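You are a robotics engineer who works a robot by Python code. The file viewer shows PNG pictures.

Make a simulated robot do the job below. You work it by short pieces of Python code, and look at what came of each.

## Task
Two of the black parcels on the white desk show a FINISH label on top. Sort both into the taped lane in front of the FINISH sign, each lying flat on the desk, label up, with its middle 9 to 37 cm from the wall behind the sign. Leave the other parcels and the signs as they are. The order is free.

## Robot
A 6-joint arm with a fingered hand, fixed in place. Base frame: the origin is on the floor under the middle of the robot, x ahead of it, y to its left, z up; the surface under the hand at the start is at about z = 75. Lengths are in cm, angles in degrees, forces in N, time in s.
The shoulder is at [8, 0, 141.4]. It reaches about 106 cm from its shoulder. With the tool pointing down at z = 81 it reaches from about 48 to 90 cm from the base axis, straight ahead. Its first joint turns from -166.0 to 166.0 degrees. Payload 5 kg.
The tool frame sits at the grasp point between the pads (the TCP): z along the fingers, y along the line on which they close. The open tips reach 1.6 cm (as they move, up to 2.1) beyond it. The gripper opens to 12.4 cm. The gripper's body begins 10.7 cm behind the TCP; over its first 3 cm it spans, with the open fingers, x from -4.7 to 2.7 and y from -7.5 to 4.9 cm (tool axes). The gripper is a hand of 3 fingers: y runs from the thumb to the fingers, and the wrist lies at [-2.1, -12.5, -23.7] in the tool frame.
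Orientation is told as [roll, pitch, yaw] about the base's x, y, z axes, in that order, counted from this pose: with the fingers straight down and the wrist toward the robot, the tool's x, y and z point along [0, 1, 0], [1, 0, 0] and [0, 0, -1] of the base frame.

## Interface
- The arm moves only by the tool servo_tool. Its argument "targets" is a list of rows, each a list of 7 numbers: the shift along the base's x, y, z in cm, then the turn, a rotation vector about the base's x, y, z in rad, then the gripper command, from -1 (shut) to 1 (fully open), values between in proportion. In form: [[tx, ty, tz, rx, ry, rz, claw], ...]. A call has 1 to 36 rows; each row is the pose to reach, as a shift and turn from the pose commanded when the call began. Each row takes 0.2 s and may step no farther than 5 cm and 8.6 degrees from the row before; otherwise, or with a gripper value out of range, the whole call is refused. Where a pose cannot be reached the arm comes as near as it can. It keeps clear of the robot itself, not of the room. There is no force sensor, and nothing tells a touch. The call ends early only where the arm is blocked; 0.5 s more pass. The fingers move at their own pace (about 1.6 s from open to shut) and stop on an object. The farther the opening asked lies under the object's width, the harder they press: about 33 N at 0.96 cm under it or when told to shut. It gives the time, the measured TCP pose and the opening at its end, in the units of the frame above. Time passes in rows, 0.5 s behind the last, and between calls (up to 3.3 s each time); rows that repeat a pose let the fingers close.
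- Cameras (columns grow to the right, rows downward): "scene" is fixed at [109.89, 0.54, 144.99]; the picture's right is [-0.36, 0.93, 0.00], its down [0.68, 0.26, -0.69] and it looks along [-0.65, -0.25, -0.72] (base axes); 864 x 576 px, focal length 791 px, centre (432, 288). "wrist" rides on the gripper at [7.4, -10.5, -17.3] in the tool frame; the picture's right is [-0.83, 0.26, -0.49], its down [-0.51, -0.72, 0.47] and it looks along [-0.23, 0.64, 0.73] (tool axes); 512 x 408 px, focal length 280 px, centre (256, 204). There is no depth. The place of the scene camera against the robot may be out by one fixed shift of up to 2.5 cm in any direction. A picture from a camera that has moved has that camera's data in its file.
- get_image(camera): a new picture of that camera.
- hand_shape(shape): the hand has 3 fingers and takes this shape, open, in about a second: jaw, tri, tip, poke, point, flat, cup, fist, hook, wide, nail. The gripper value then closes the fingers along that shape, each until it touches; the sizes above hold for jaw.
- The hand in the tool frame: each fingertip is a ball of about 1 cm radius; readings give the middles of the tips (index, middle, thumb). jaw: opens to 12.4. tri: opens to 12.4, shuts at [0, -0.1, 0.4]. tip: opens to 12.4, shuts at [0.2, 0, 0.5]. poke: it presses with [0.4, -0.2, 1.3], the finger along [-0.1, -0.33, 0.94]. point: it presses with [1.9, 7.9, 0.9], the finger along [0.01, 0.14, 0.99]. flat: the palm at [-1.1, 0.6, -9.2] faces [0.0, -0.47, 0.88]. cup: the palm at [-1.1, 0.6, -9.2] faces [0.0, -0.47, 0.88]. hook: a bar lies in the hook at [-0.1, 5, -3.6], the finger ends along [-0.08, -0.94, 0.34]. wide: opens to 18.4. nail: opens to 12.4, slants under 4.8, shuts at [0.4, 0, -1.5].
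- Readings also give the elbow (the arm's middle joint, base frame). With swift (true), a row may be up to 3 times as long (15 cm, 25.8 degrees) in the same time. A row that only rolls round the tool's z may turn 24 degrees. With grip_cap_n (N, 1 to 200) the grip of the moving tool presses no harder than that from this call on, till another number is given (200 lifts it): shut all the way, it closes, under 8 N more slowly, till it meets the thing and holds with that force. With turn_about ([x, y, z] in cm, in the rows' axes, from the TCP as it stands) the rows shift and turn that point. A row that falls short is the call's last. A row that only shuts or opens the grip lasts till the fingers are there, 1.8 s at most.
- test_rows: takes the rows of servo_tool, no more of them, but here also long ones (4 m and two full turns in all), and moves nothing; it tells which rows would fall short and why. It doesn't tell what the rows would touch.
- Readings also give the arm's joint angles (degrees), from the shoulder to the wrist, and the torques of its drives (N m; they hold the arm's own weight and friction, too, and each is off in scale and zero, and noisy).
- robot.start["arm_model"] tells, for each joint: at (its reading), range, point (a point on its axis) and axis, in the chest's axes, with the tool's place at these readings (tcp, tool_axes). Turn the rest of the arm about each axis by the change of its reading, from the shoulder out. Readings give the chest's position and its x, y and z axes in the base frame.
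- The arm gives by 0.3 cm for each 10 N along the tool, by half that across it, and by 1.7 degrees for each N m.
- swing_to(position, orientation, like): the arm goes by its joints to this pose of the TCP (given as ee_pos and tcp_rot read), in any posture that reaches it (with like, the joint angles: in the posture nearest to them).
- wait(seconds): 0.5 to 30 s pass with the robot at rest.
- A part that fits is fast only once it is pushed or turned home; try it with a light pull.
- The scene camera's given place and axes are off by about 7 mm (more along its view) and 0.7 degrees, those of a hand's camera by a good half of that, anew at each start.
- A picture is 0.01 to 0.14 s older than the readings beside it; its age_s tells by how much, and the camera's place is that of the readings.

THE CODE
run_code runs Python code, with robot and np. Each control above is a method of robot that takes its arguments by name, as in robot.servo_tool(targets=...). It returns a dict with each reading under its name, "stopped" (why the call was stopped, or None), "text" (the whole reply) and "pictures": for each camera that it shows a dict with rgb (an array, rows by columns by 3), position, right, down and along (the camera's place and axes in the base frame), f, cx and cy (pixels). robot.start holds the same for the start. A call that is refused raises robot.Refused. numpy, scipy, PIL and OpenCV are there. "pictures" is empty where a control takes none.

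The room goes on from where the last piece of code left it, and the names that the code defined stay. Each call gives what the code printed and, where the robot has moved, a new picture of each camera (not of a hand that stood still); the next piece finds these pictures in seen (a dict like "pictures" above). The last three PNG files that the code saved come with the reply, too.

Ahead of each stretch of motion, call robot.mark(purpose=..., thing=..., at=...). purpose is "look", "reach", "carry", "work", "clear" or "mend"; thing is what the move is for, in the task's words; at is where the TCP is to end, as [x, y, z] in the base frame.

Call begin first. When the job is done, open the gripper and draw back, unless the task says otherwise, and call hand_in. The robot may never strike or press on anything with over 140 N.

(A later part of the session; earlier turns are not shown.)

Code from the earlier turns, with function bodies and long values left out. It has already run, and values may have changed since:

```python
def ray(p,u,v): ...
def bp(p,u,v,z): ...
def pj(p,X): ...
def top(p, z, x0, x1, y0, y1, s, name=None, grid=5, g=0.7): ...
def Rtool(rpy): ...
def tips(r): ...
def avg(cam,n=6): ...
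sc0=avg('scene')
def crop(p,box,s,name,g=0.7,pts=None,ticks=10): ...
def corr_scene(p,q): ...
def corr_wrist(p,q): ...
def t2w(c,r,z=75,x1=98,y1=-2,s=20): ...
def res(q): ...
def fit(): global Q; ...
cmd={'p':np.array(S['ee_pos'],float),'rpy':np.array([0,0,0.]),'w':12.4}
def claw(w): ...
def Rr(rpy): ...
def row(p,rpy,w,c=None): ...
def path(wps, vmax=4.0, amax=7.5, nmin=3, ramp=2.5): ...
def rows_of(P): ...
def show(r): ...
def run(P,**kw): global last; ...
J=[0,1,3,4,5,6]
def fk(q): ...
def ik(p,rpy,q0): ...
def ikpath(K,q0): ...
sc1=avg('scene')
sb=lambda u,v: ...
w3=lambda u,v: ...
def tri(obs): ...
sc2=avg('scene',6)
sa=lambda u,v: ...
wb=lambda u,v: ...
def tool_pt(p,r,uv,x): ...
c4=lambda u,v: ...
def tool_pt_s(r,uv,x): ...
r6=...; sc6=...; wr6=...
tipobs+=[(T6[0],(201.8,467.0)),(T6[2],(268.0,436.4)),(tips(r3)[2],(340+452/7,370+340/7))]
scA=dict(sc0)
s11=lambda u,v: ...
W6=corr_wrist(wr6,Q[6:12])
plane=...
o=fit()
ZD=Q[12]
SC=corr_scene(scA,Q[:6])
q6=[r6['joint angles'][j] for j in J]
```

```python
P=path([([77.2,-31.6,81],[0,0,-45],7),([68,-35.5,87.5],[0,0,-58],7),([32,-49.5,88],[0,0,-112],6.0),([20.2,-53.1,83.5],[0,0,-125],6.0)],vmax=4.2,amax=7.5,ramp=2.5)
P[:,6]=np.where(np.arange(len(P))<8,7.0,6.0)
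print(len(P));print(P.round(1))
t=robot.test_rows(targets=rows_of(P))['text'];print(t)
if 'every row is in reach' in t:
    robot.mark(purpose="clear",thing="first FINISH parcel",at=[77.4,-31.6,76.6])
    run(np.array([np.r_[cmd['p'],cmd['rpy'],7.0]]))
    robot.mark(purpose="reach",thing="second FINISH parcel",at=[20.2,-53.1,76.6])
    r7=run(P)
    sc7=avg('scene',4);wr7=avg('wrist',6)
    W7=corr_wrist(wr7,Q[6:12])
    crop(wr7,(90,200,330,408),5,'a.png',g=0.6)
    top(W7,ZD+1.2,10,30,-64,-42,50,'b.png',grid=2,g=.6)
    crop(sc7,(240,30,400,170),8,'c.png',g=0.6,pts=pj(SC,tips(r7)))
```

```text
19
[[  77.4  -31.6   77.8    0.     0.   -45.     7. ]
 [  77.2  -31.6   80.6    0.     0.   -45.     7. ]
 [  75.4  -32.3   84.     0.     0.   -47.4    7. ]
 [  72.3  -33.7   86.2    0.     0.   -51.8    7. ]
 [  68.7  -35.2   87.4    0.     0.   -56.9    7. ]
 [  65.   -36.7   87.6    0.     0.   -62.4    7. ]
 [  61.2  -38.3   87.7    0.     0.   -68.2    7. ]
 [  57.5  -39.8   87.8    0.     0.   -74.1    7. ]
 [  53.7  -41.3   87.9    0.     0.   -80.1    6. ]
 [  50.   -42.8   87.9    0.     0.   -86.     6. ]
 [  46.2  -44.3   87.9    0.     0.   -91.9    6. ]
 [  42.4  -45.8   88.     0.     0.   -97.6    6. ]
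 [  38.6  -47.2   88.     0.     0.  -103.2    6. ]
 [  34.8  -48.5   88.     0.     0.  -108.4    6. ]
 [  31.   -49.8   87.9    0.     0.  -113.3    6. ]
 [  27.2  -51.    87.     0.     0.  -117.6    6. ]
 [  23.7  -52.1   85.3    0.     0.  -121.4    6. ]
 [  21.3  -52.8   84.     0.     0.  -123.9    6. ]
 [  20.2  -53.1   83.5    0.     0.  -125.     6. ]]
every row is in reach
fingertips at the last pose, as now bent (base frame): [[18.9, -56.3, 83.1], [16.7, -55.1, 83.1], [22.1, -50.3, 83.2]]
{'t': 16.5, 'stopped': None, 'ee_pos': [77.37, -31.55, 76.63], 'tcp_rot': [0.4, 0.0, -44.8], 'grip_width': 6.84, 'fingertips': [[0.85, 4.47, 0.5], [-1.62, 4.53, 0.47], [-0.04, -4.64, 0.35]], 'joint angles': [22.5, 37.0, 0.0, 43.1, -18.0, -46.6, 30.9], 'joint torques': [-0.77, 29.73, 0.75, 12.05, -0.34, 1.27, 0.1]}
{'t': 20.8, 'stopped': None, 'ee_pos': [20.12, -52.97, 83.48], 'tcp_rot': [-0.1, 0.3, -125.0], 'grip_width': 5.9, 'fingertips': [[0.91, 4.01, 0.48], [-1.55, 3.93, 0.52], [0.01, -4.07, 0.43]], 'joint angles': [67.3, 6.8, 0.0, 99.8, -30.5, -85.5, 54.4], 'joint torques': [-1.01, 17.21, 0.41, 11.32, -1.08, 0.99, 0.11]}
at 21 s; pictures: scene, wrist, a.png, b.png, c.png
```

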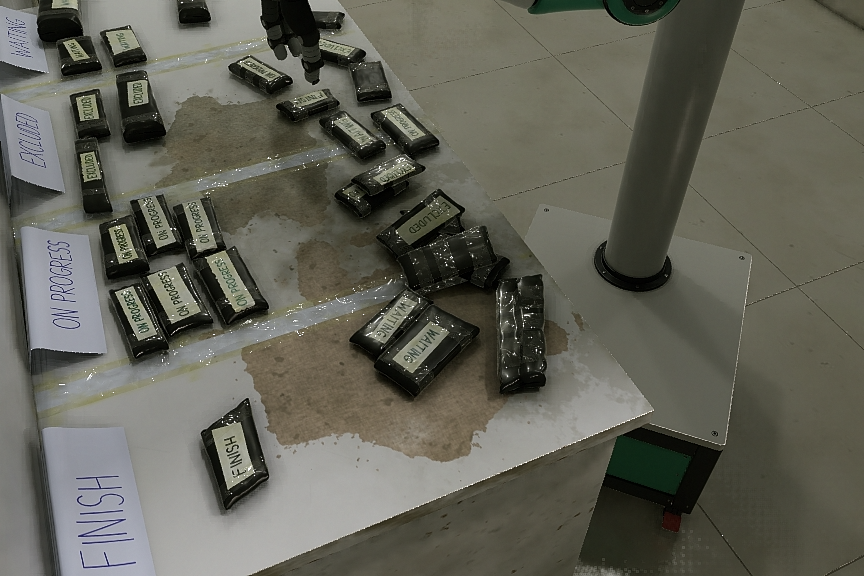

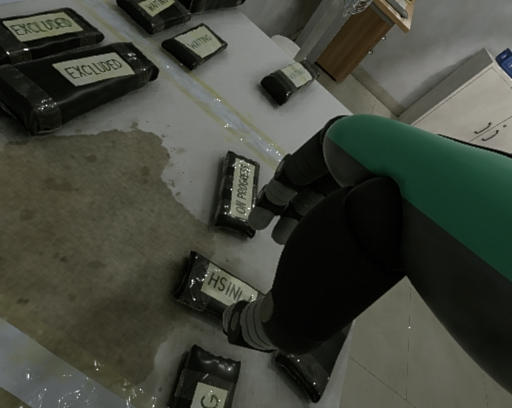

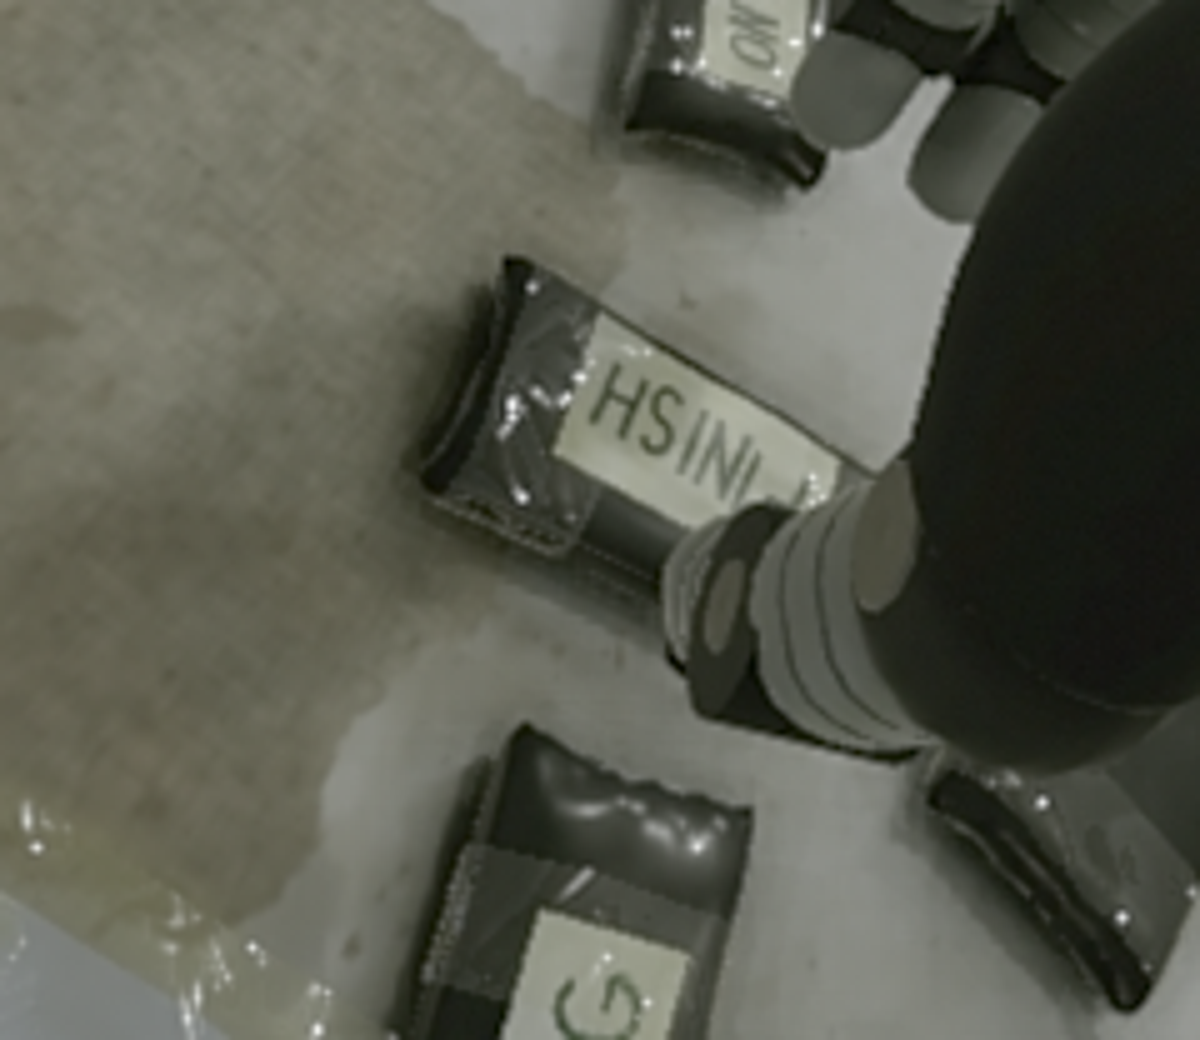

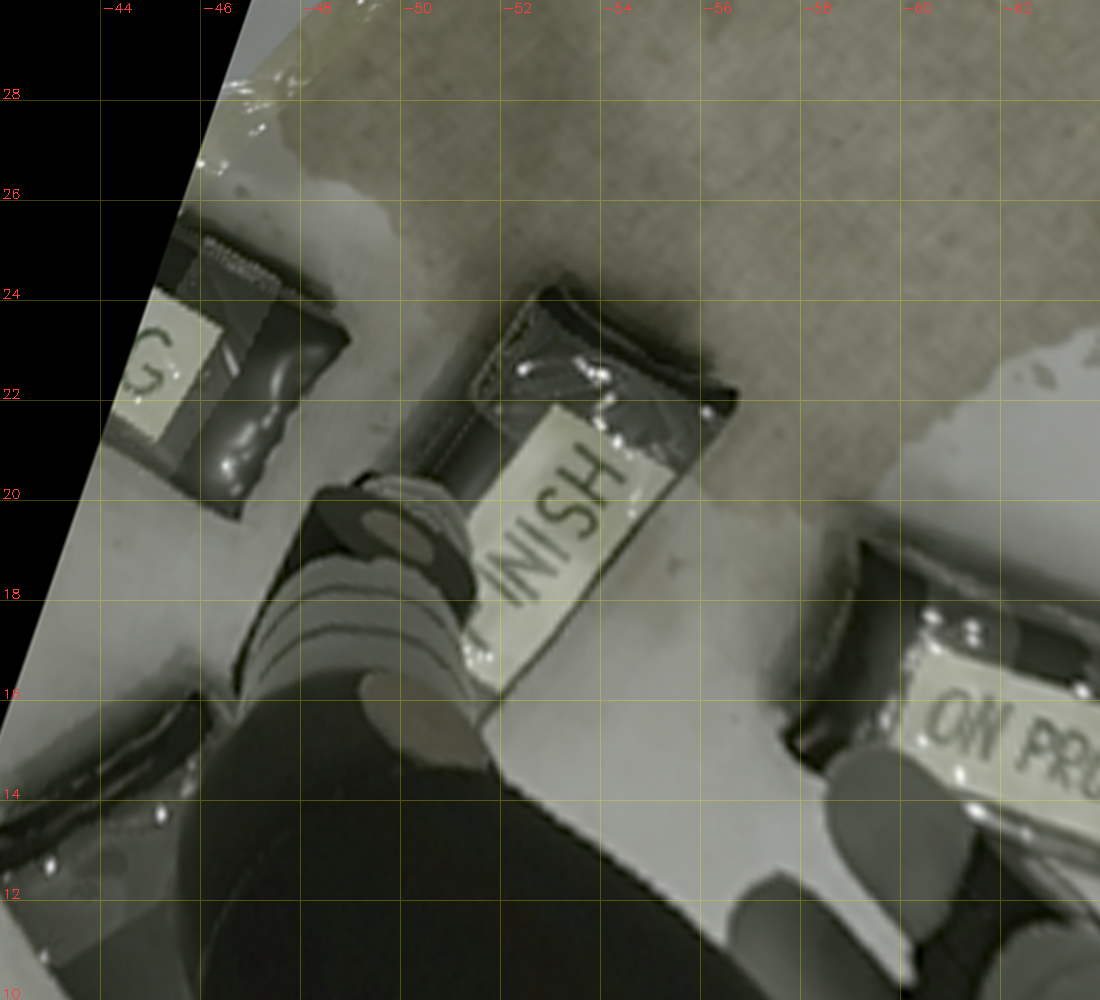

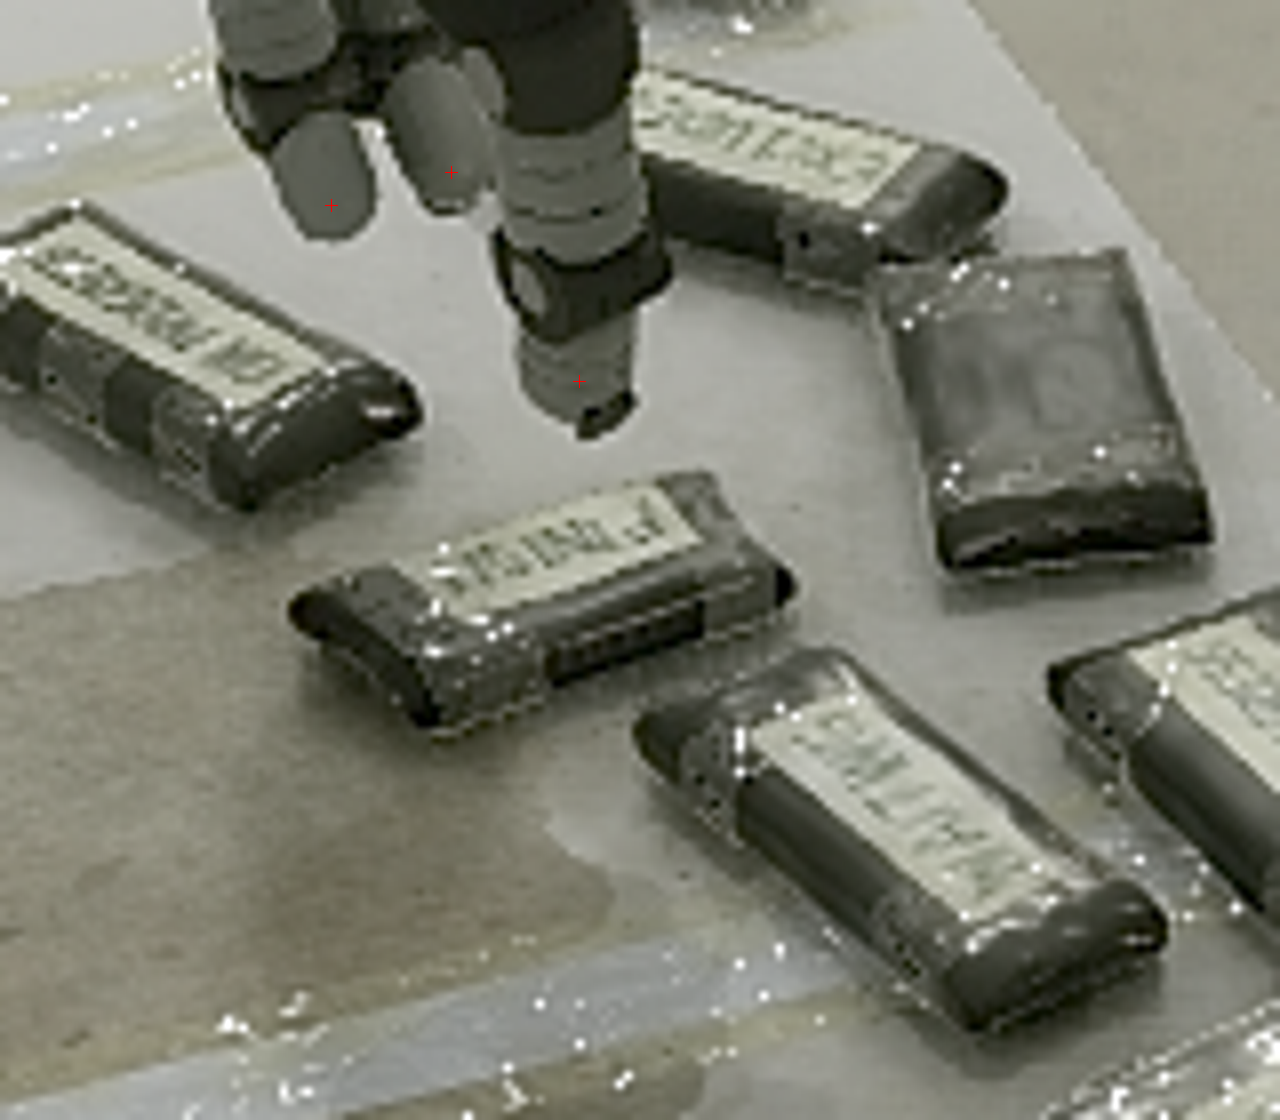

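```python
w5=lambda u,v:np.array([90+u/5,200+v/5]); s8=lambda u,v:np.array([240+u/8,30+v/8])
T7=tips(r7)
tipobs+=[(T7[0],s8(327,197)),(T7[1],s8(447,168)),(T7[2],s8(577,375))]
plane+=[(s8(683,873),wr7,w5(350,945))]
o=fit();print(o.fun.round(1));ZD=Q[12];SC=corr_scene(scA,Q[:6]);W7=corr_wrist(wr7,Q[6:12])
n=np.array([.574,.819]);a=np.array([.819,-.574])
for nm,s,w in [('label',(455,618),(555,455)),('label',(388,564),(600,315)),('label',(657,486),(840,460)),('far-left',(432,718),(428,485)),('far-right',(294,610),(512,260)),('WAIT c1',(638,732),(525,727)),('WAIT c2',(830,652),(750,810)),('WAIT label',(752,730),(540,908)),('OP c',(245,503),(630,125)),('OP c',(420,412),(808,185))]:
    X,e=tri([(SC,s8(*s)),(W7,w5(*w))]);print(nm,X.round(2),'n %.2f a %.2f'%(X[:2]@n,X[:2]@a),e)
for nm,w,z in [('side',(560,560),76.0),('side',(650,600),75.8),('side',(650,620),75.4),('farside',(720,375),76.9),('farside',(870,470),76.9)]:
    X=bp(W7,*w5(*w),z);print(nm,X.round(2),'n %.2f a %.2f'%(X[:2]@n,X[:2]@a))
print('tips n',T7[:,:2]@n,'a',T7[:,:2]@a)
```

```text
q [ 4.500e-01  1.020e+00 -1.000e-01  5.700e-01 -1.100e-01  3.000e-02
  2.000e-02  2.700e-01  8.800e-01  2.900e-01  3.000e-02 -2.200e-01
  7.502e+01]
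sd [0.13 0.17 0.17 0.11 0.12 0.09 0.07 0.07 0.09 0.15 0.1  0.11 0.09] cost 22.159821979079833 73
[-0.2  0.4 -0.2 -0.1 -0.1 -0.8  1.   0.7 -0.4 -0.2  0.2 -0.1 -0.3  0.
  1.4  0.4 -0.3 -0.6 -1.  -0.5 -0.3 -0.2  0.4  0.9 -0.1  0.2 -0.5 -0.6
  0.7  0.1 -0.7  0.2 -0.6  0.9 -0.4  0.6 -0.4  0.2 -0.6 -0.3  0.9  1.1
 -0.3  0.5 -0.   0.1  0.4 -0.6  0.4 -0.9  0.3 -0.6 -0.5 -1.4 -0.6 -1.1
  0.5  2.1 -0.6  1.2  0.3  0.7 -0.1  1.3 -0.2  0.1  0.1  1.1  3.5  1.2
  0.1 -0.9  0. ]
label [ 22.15 -53.07  76.74] n -30.75 a 48.60 [array([ 0.7, -0.2]), array([-0.9, -0.8])]
label [ 20.61 -55.44  76.39] n -33.57 a 48.71 [array([ 0.1, -0. ]), array([-0.2, -0.1])]
label [ 16.14 -52.01  76.24] n -33.34 a 43.07 [array([-0.2,  0.1]), array([0.3, 0.2])]
far-left [ 23.9 -53.   75.6] n -29.68 a 49.99 [array([-0.6,  0.1]), array([0.7, 0.7])]
far-right [ 21.87 -56.86  75.79] n -34.01 a 50.55 [array([ 0.2, -0. ]), array([-0.2, -0.2])]
WAIT c1 [ 23.01 -49.01  75.75] n -26.94 a 46.97 [array([ 0.1, -0.1]), array([-0.2, -0.1])]
WAIT c2 [ 19.39 -46.78  75.79] n -27.18 a 42.73 [array([-0., -0.]), array([0., 0.])]
WAIT label [ 23.44 -46.49  76.65] n -24.62 a 45.88 [array([-0.7,  0.3]), array([1.1, 0.9])]
OP c [ 18.78 -59.62  75.65] n -38.04 a 49.60 [array([ 0.3, -0. ]), array([-0.3, -0.4])]
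OP c [ 14.91 -57.88  75.83] n -38.84 a 45.44 [array([-0.2,  0. ]), array([0.2, 0.2])]
side [ 22.03 -51.37  76.  ] n -29.43 a 47.53
side [ 20.45 -50.41  75.8 ] n -29.55 a 45.68
side [ 20.34 -50.11  75.4 ] n -29.37 a 45.42
farside [ 18.7  -53.88  76.9 ] n -33.39 a 46.24
farside [ 15.99 -51.66  76.9 ] n -33.13 a 42.75
tips n [-35.8410532  -35.76192594 -27.76086808] a [47.79406841 45.33367626 46.89054256]
at 21 s; pictures: none, as the robot has not moved
```

```python
robot.mark(purpose="reach",thing="second FINISH parcel",at=[19.95,-53.05,76.5])
P=path([([20.0,-53.1,79.5],[0,0,-125.5],5.4),([19.98,-53.1,76.45],[0,0,-125.5],5.4)],vmax=2.0,ramp=2)
P[:,6]=5.4
print(P.round(1))
r8=run(P)
T8=tips(r8);print(T8.round(2),'n',T8[:,:2]@n)
sc8=avg('scene',4);wr8=avg('wrist',4)
crop(wr8,(130,170,370,408),5,'a.png',g=0.6)
crop(sc8,(240,30,400,170),8,'c.png',g=0.6,pts=pj(SC,T8))
```

```text
[[  20.2  -53.1   82.9    0.     0.  -125.1    5.4]
 [  20.1  -53.1   81.6    0.     0.  -125.3    5.4]
 [  20.   -53.1   80.     0.     0.  -125.5    5.4]
 [  20.   -53.1   78.4    0.     0.  -125.5    5.4]
 [  20.   -53.1   77.     0.     0.  -125.5    5.4]
 [  20.   -53.1   76.4    0.     0.  -125.5    5.4]]
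{'t': 22.2, 'stopped': None, 'ee_pos': [19.79, -53.28, 76.65], 'tcp_rot': [0.0, 0.1, -125.5], 'grip_width': 5.4, 'fingertips': [[0.9, 3.59, 0.55], [-1.59, 3.66, 0.48], [-0.02, -3.77, 0.45]], 'joint angles': [67.5, 6.0, 0.0, 90.0, -31.6, -76.6, 60.1], 'joint torques': [0.11, 15.25, 0.39, 10.64, -0.77, 0.65, 0.07]}
[[ 18.44 -56.72  76.09]
 [ 16.37 -55.34  76.16]
 [ 21.96 -50.2   76.21]] n [-35.87366053 -35.9231379  -28.50559733]
at 22 s; pictures: scene, wrist, a.png, c.png
```

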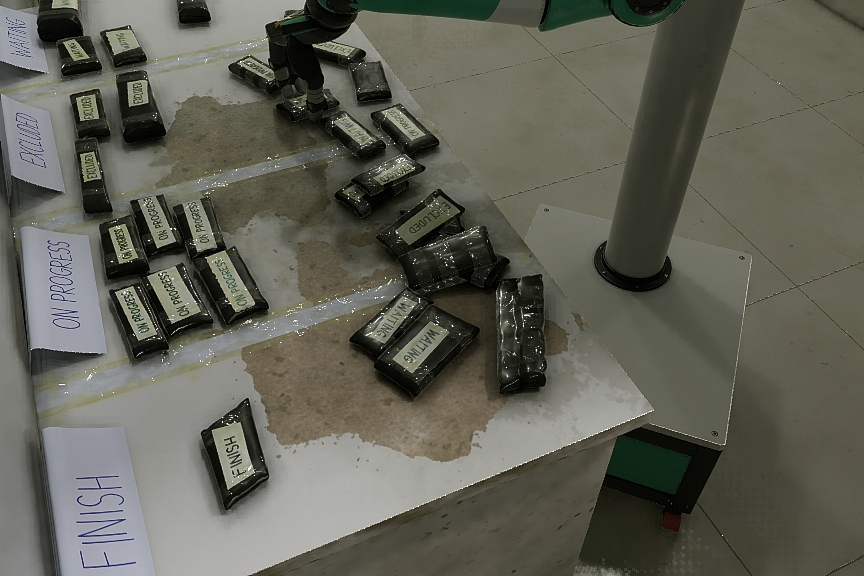

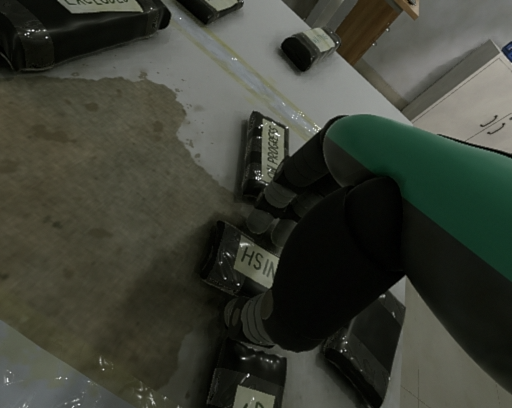

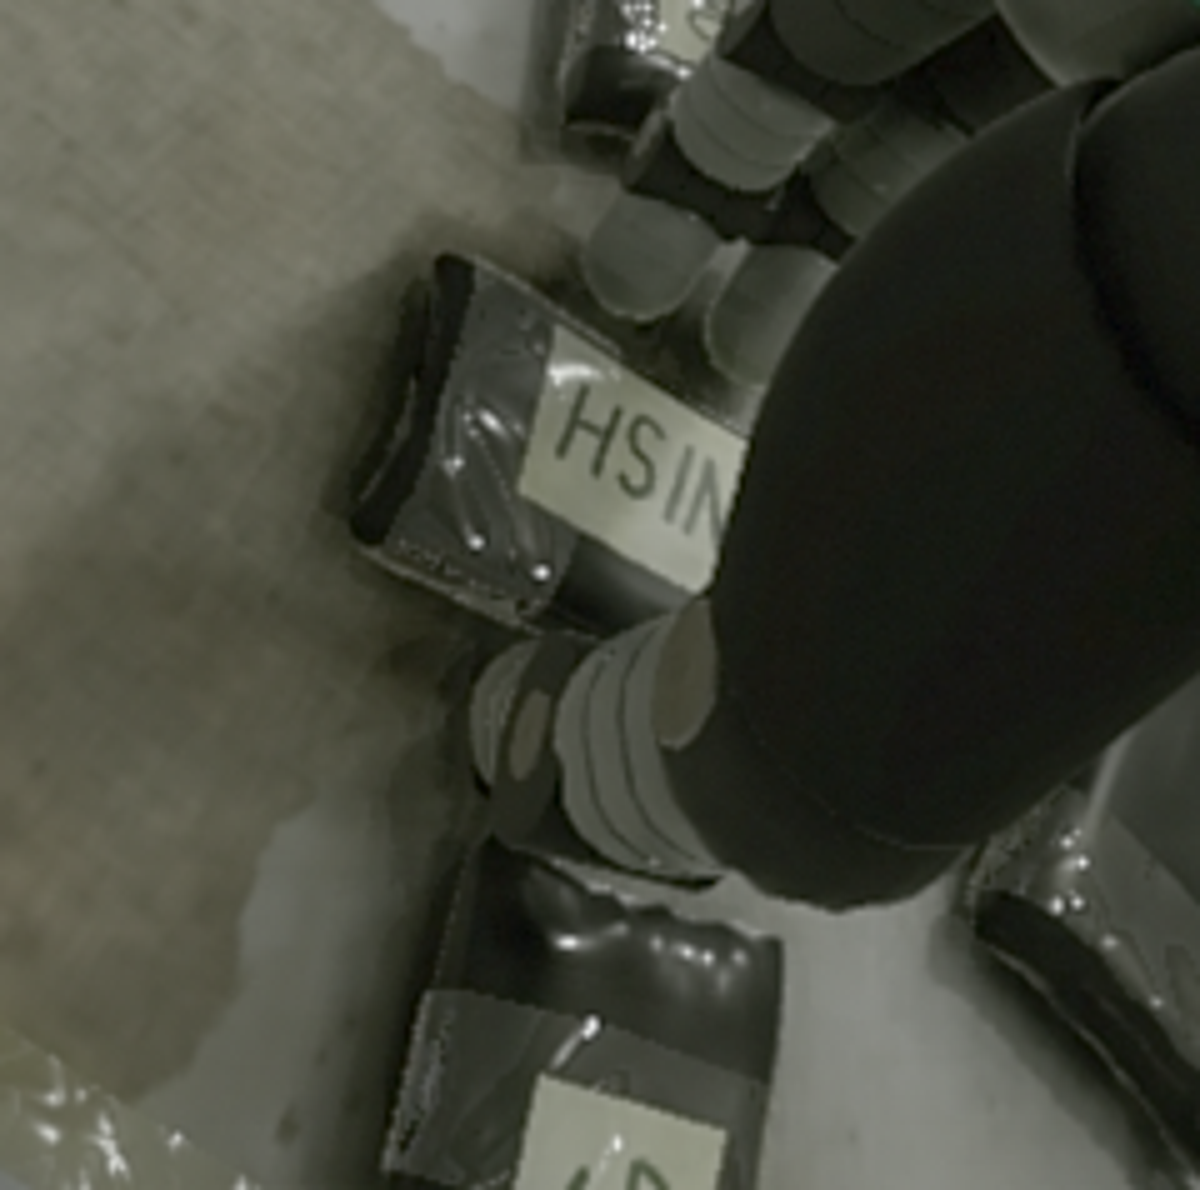

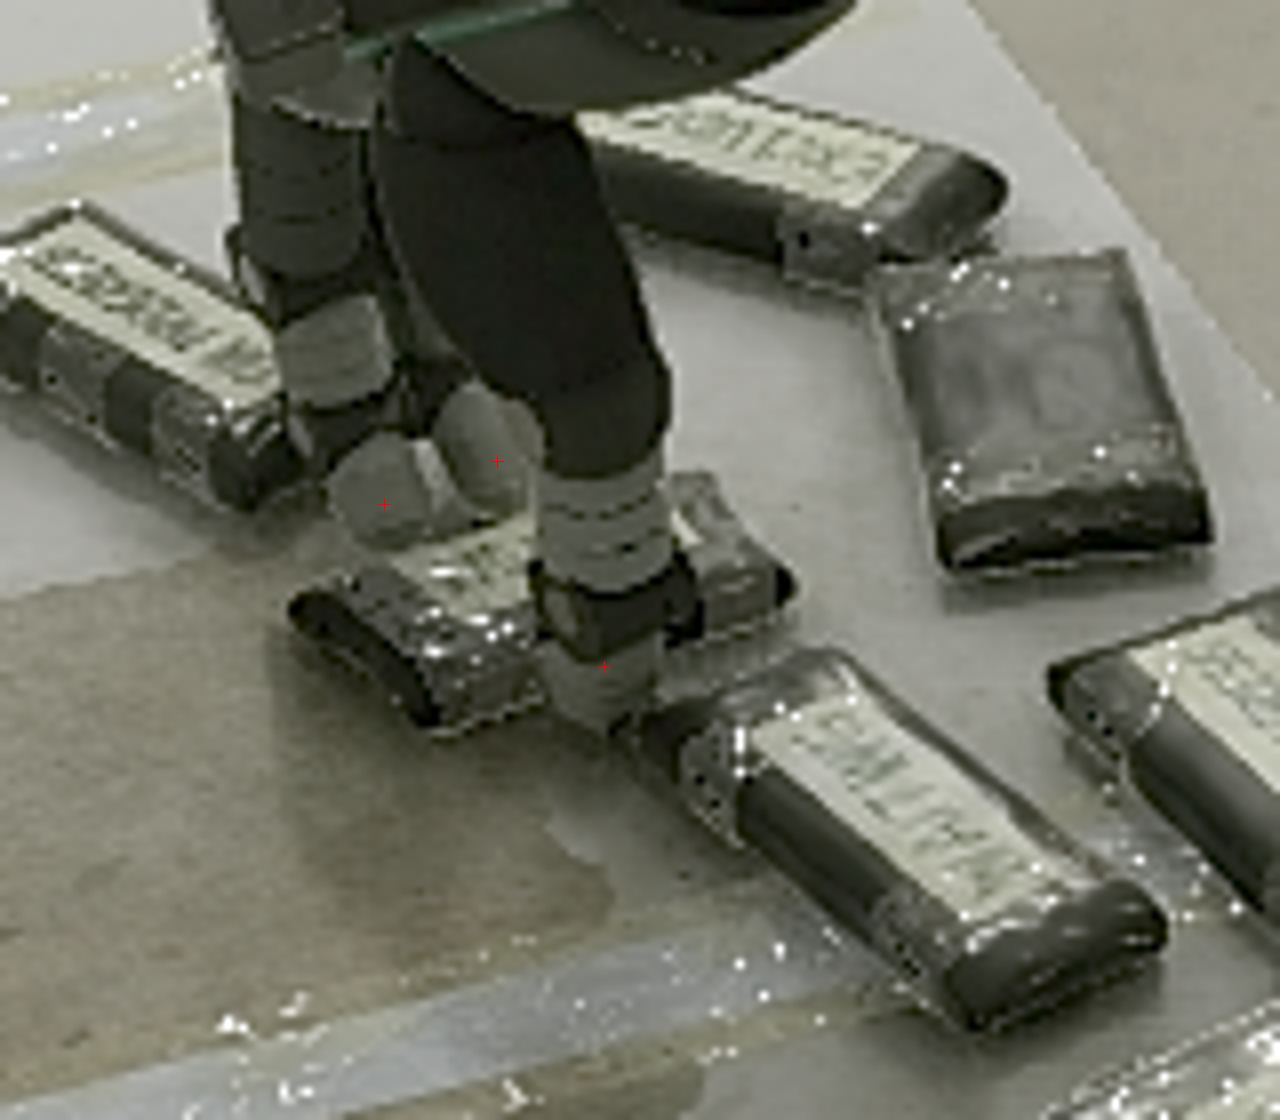

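```python
r9=run(np.array([np.r_[cmd['p'],cmd['rpy'],3.5]]),grip_cap_n=5)
sc9=avg('scene',3);wr9=avg('wrist',3)
crop(wr9,(130,170,370,408),5,'a.png',g=0.6)
crop(sc9,(240,30,400,170),8,'c.png',g=0.6)
```

```text
{'t': 22.9, 'stopped': None, 'ee_pos': [19.81, -53.25, 76.68], 'tcp_rot': [0.1, 0.2, -125.5], 'grip_width': 3.98, 'fingertips': [[0.84, 2.93, 0.52], [-1.65, 2.8, 0.46], [-0.02, -3.25, 0.36]], 'joint angles': [67.5, 6.0, 0.0, 90.1, -31.4, -76.6, 60.0], 'joint torques': [0.07, 15.75, 0.16, 10.63, -0.97, 0.56, 0.01]}
at 23 s; pictures: scene, wrist, a.png, c.png
```

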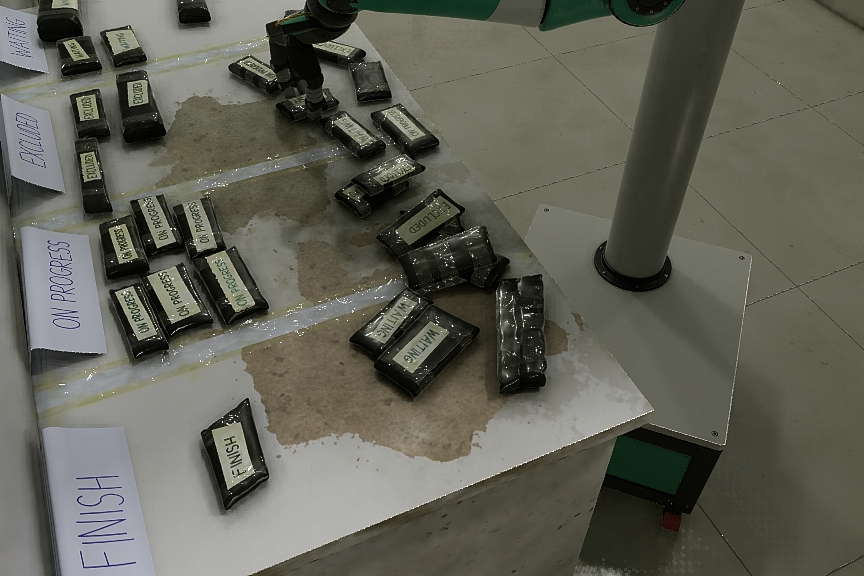

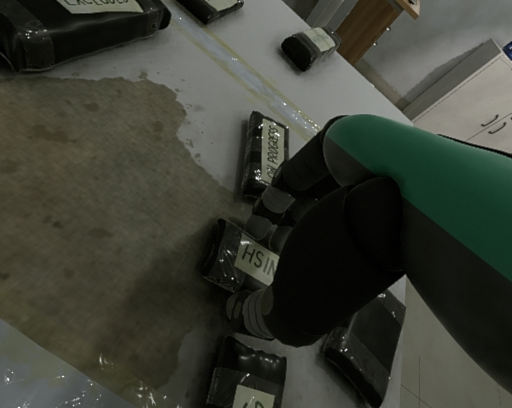

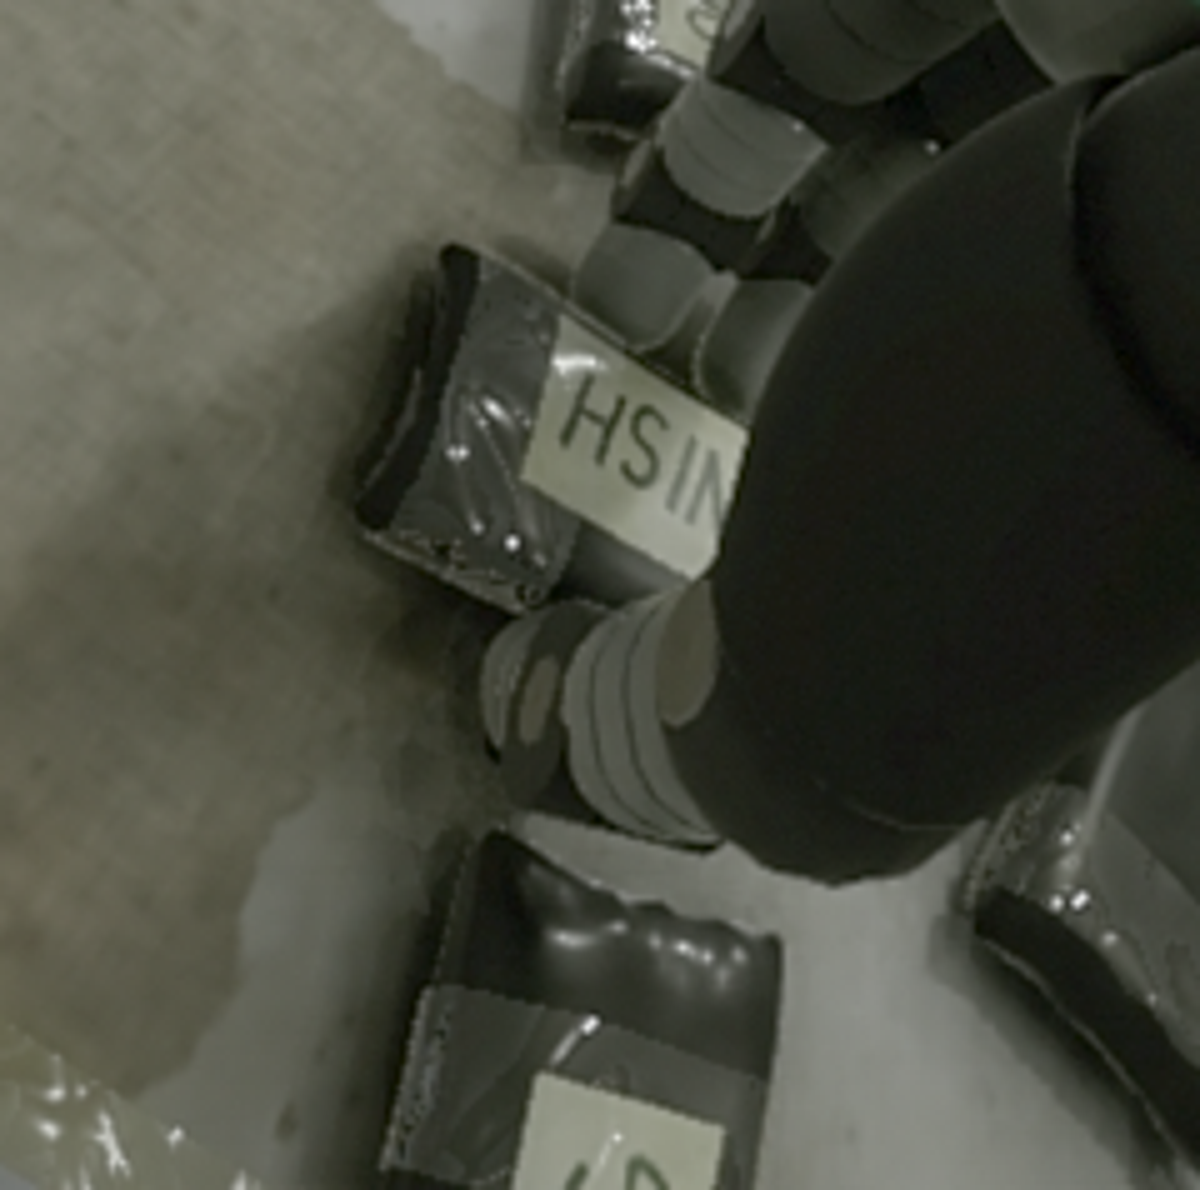

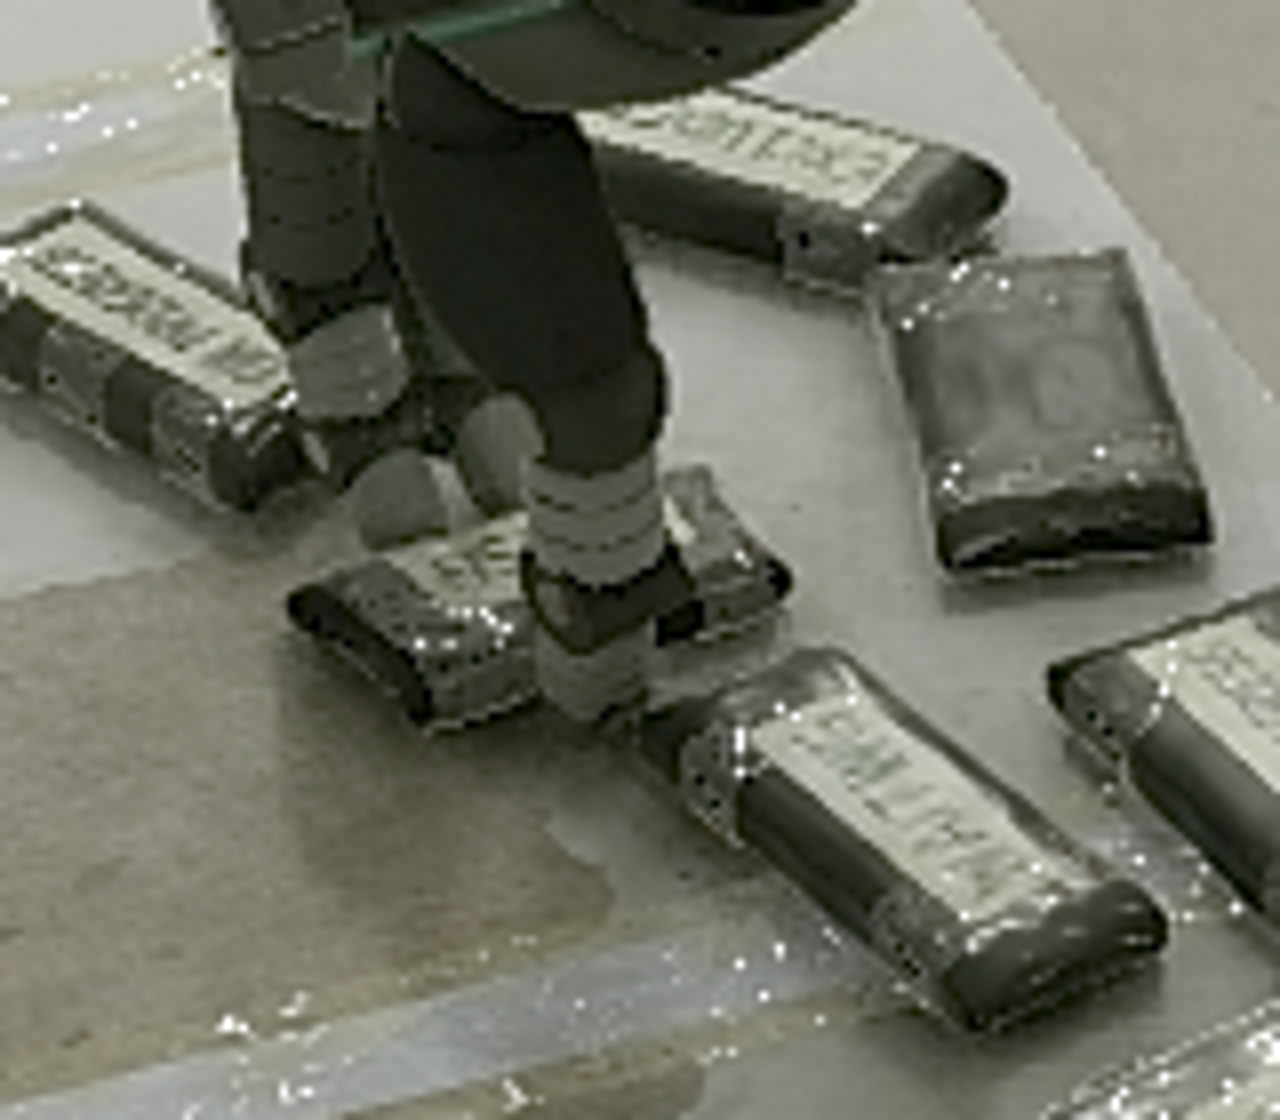

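```python
robot.mark(purpose="carry",thing="second FINISH parcel",at=[70.7,-24.9,76.6])
P=np.array([[19.98,-53.1,76.9,0,0,-125.5,3.1],[19.98,-53.1,77.7,0,0,-125.5,3.1],[20.0,-53.1,78.8,0,0,-125.5,3.1],[20.2,-53.1,80.0,0,0,-125.5,3.1],[20.5,-53.1,80.8,0,0,-125,3.1]])
r10=run(P)
sc10=avg('scene',3);wr10=avg('wrist',3)
crop(wr10,(130,170,370,408),5,'a.png',g=0.6)
crop(sc10,(240,20,400,160),8,'c.png',g=0.6)
top(corr_scene(sc10,Q[:6]),ZD+0.9,55,95,-50,-5,22,'b.png',grid=5)
```

```text
{'t': 24.4, 'stopped': None, 'ee_pos': [20.43, -53.13, 80.88], 'tcp_rot': [0.0, 0.0, -125.0], 'grip_width': 3.84, 'fingertips': [[0.89, 2.84, 0.45], [-1.58, 2.7, 0.44], [-0.03, -3.08, 0.35]], 'joint angles': [67.0, 6.3, 0.0, 96.2, -31.0, -82.0, 56.7], 'joint torques': [-0.65, 18.23, 0.38, 12.36, -1.17, 0.93, 0.21]}
at 24 s; pictures: scene, wrist, a.png, c.png, b.png
```

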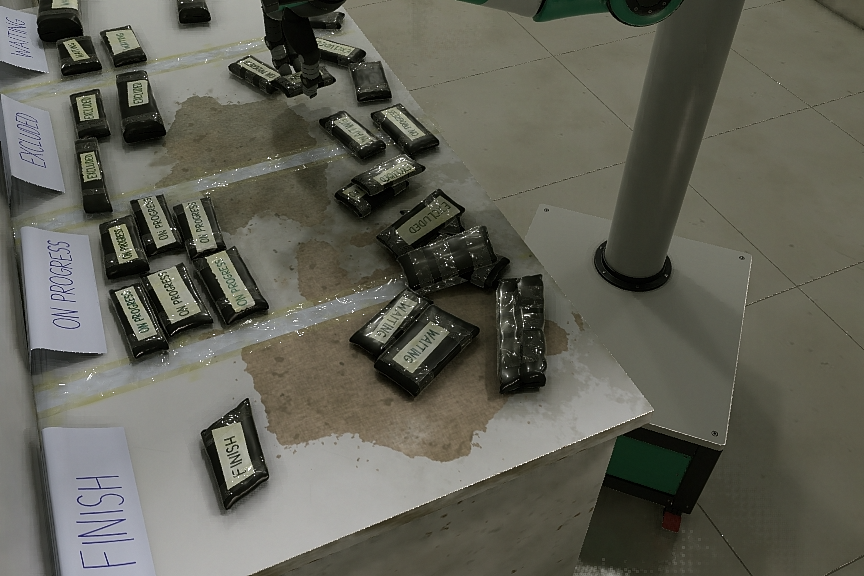

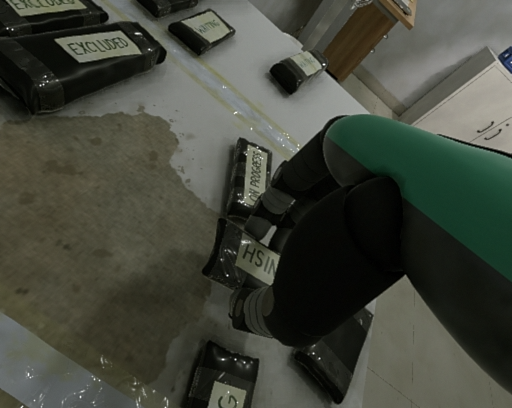

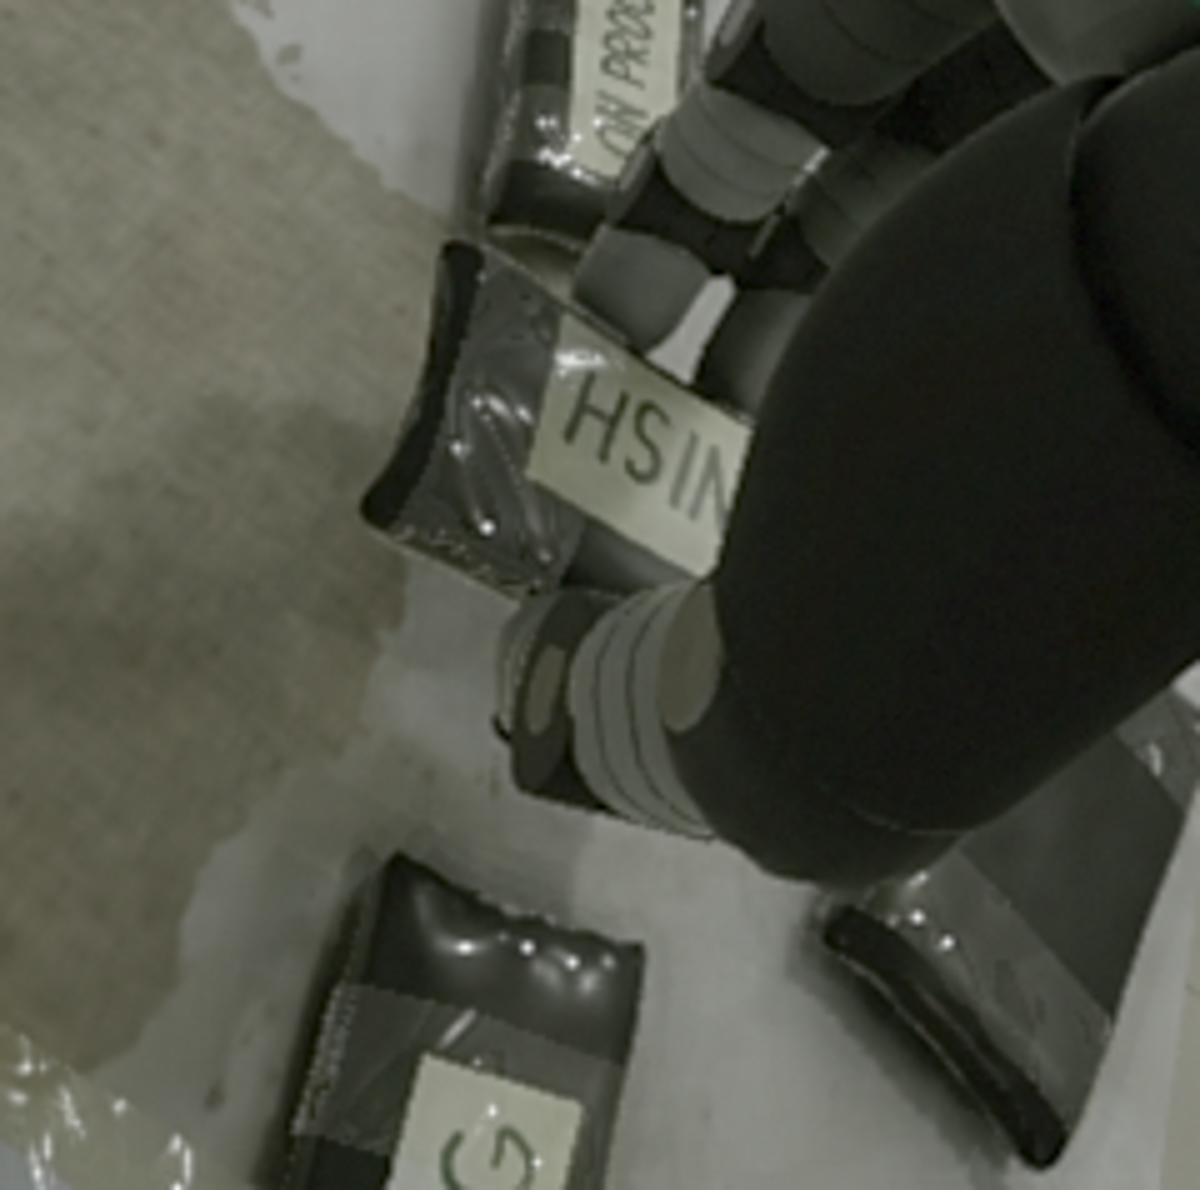

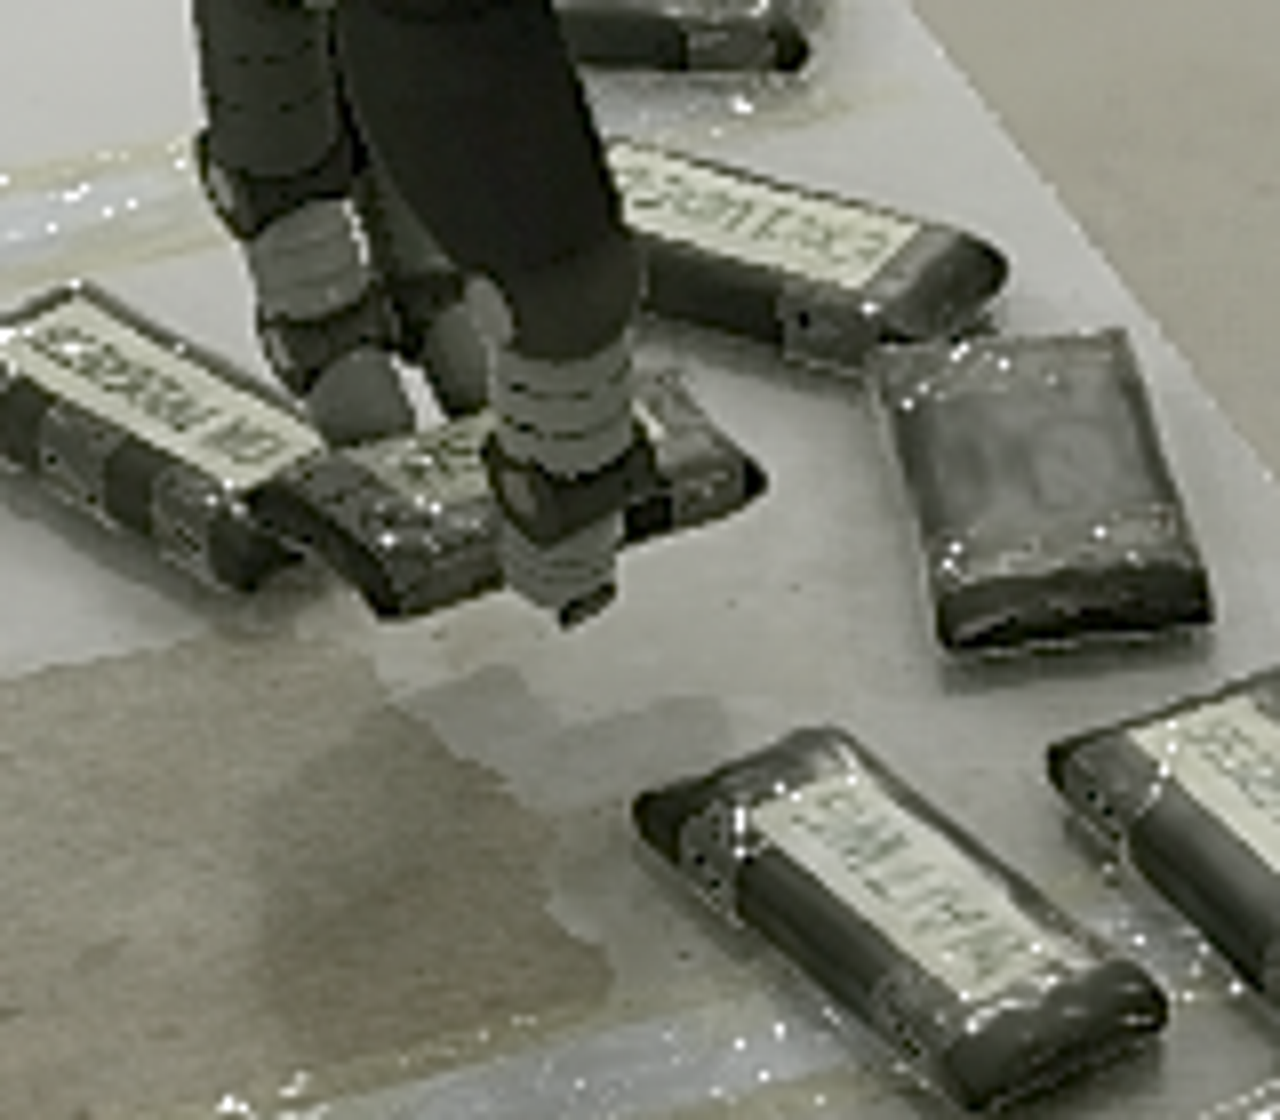

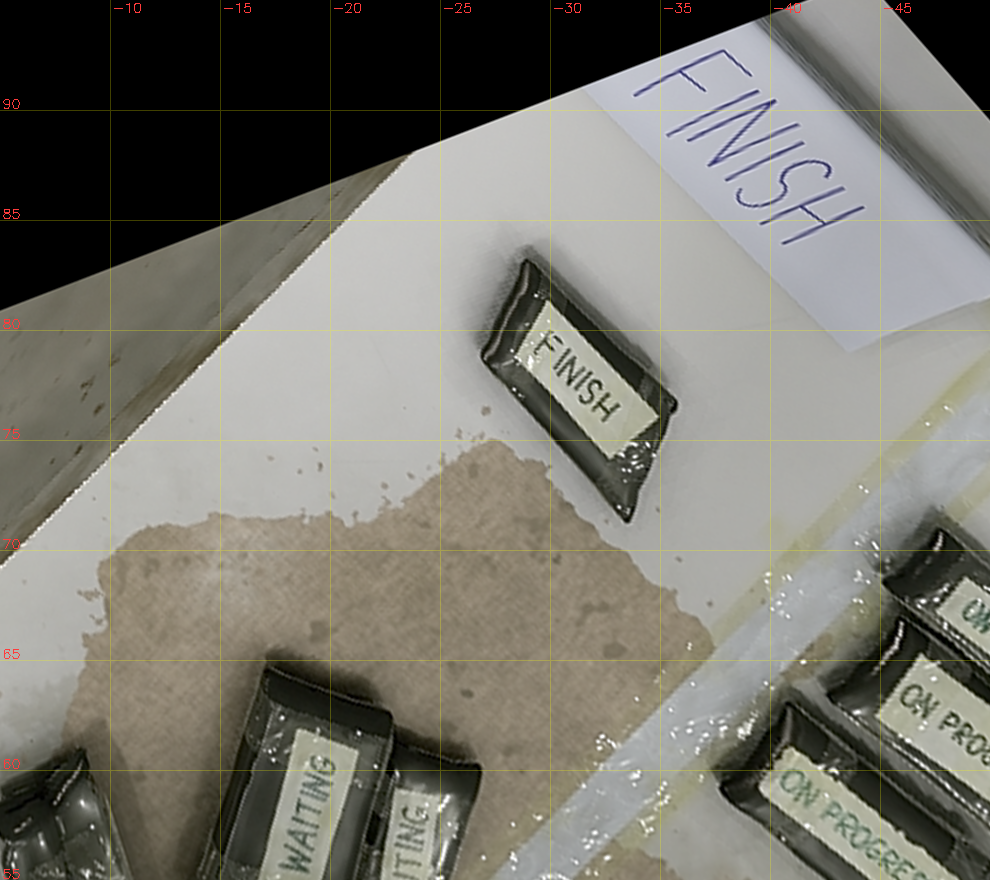

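```python
P=path([([29,-49.5,84],[0,0,-114],3.1),([61,-30.5,83.8],[0,0,-60],3.1),([70.2,-24.6,80.2],[0,0,-45.5],3.1),([70.6,-24.3,78.2],[0,0,-45],3.1),([70.6,-24.3,76.5],[0,0,-45],3.1)],vmax=3.3,amax=7,ramp=4)
print(len(P));print(P.round(1))
t=robot.test_rows(targets=rows_of(P))['text'];print(t)
if 'every row is in reach' in t:
    r11=run(P)
    sc11=avg('scene',3);wr11=avg('wrist',3)
    crop(sc11,(170,320,430,540),5,'a.png',g=0.7)
    crop(wr11,(130,170,370,408),5,'b.png',g=0.6)
```

```text
23
[[  21.1  -52.9   81.1    0.     0.  -124.3    3.1]
 [  22.4  -52.4   81.7    0.     0.  -122.7    3.1]
 [  24.3  -51.6   82.7    0.     0.  -120.3    3.1]
 [  27.   -50.4   83.7    0.     0.  -116.8    3.1]
 [  29.8  -49.1   84.     0.     0.  -112.8    3.1]
 [  32.6  -47.7   84.     0.     0.  -108.6    3.1]
 [  35.4  -46.2   84.     0.     0.  -104.1    3.1]
 [  38.2  -44.6   84.     0.     0.   -99.6    3.1]
 [  40.9  -43.    84.     0.     0.   -94.9    3.1]
 [  43.6  -41.4   84.     0.     0.   -90.2    3.1]
 [  46.3  -39.7   84.     0.     0.   -85.4    3.1]
 [  49.   -38.1   83.9    0.     0.   -80.7    3.1]
 [  51.7  -36.4   83.9    0.     0.   -75.9    3.1]
 [  54.4  -34.7   83.9    0.     0.   -71.2    3.1]
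 [  57.   -33.    83.9    0.     0.   -66.6    3.1]
 [  59.7  -31.3   83.8    0.     0.   -62.1    3.1]
 [  62.4  -29.6   83.7    0.     0.   -57.7    3.1]
 [  65.   -28.    83.2    0.     0.   -53.5    3.1]
 [  67.6  -26.3   82.3    0.     0.   -49.5    3.1]
 [  69.8  -24.9   80.8    0.     0.   -46.     3.1]
 [  70.6  -24.3   78.7    0.     0.   -45.     3.1]
 [  70.6  -24.3   77.2    0.     0.   -45.     3.1]
 [  70.6  -24.3   76.5    0.     0.   -45.     3.1]]
every row is in reach
fingertips at the last pose, as now bent (base frame): [[73.1, -25.7, 76.1], [71.2, -27.4, 76.1], [68.3, -22.1, 76.3]]
{'t': 29.4, 'stopped': None, 'ee_pos': [70.48, -24.41, 76.69], 'tcp_rot': [0.0, 0.2, -44.9], 'grip_width': 3.81, 'fingertips': [[0.89, 2.84, 0.45], [-1.58, 2.7, 0.44], [-0.03, -3.08, 0.35]], 'joint angles': [18.2, 20.2, 0.0, 70.7, -18.5, -58.5, 31.9], 'joint torques': [-0.84, 23.01, 0.42, 11.91, -0.52, 1.23, 0.17]}
at 29 s; pictures: scene, wrist, a.png, b.png
```

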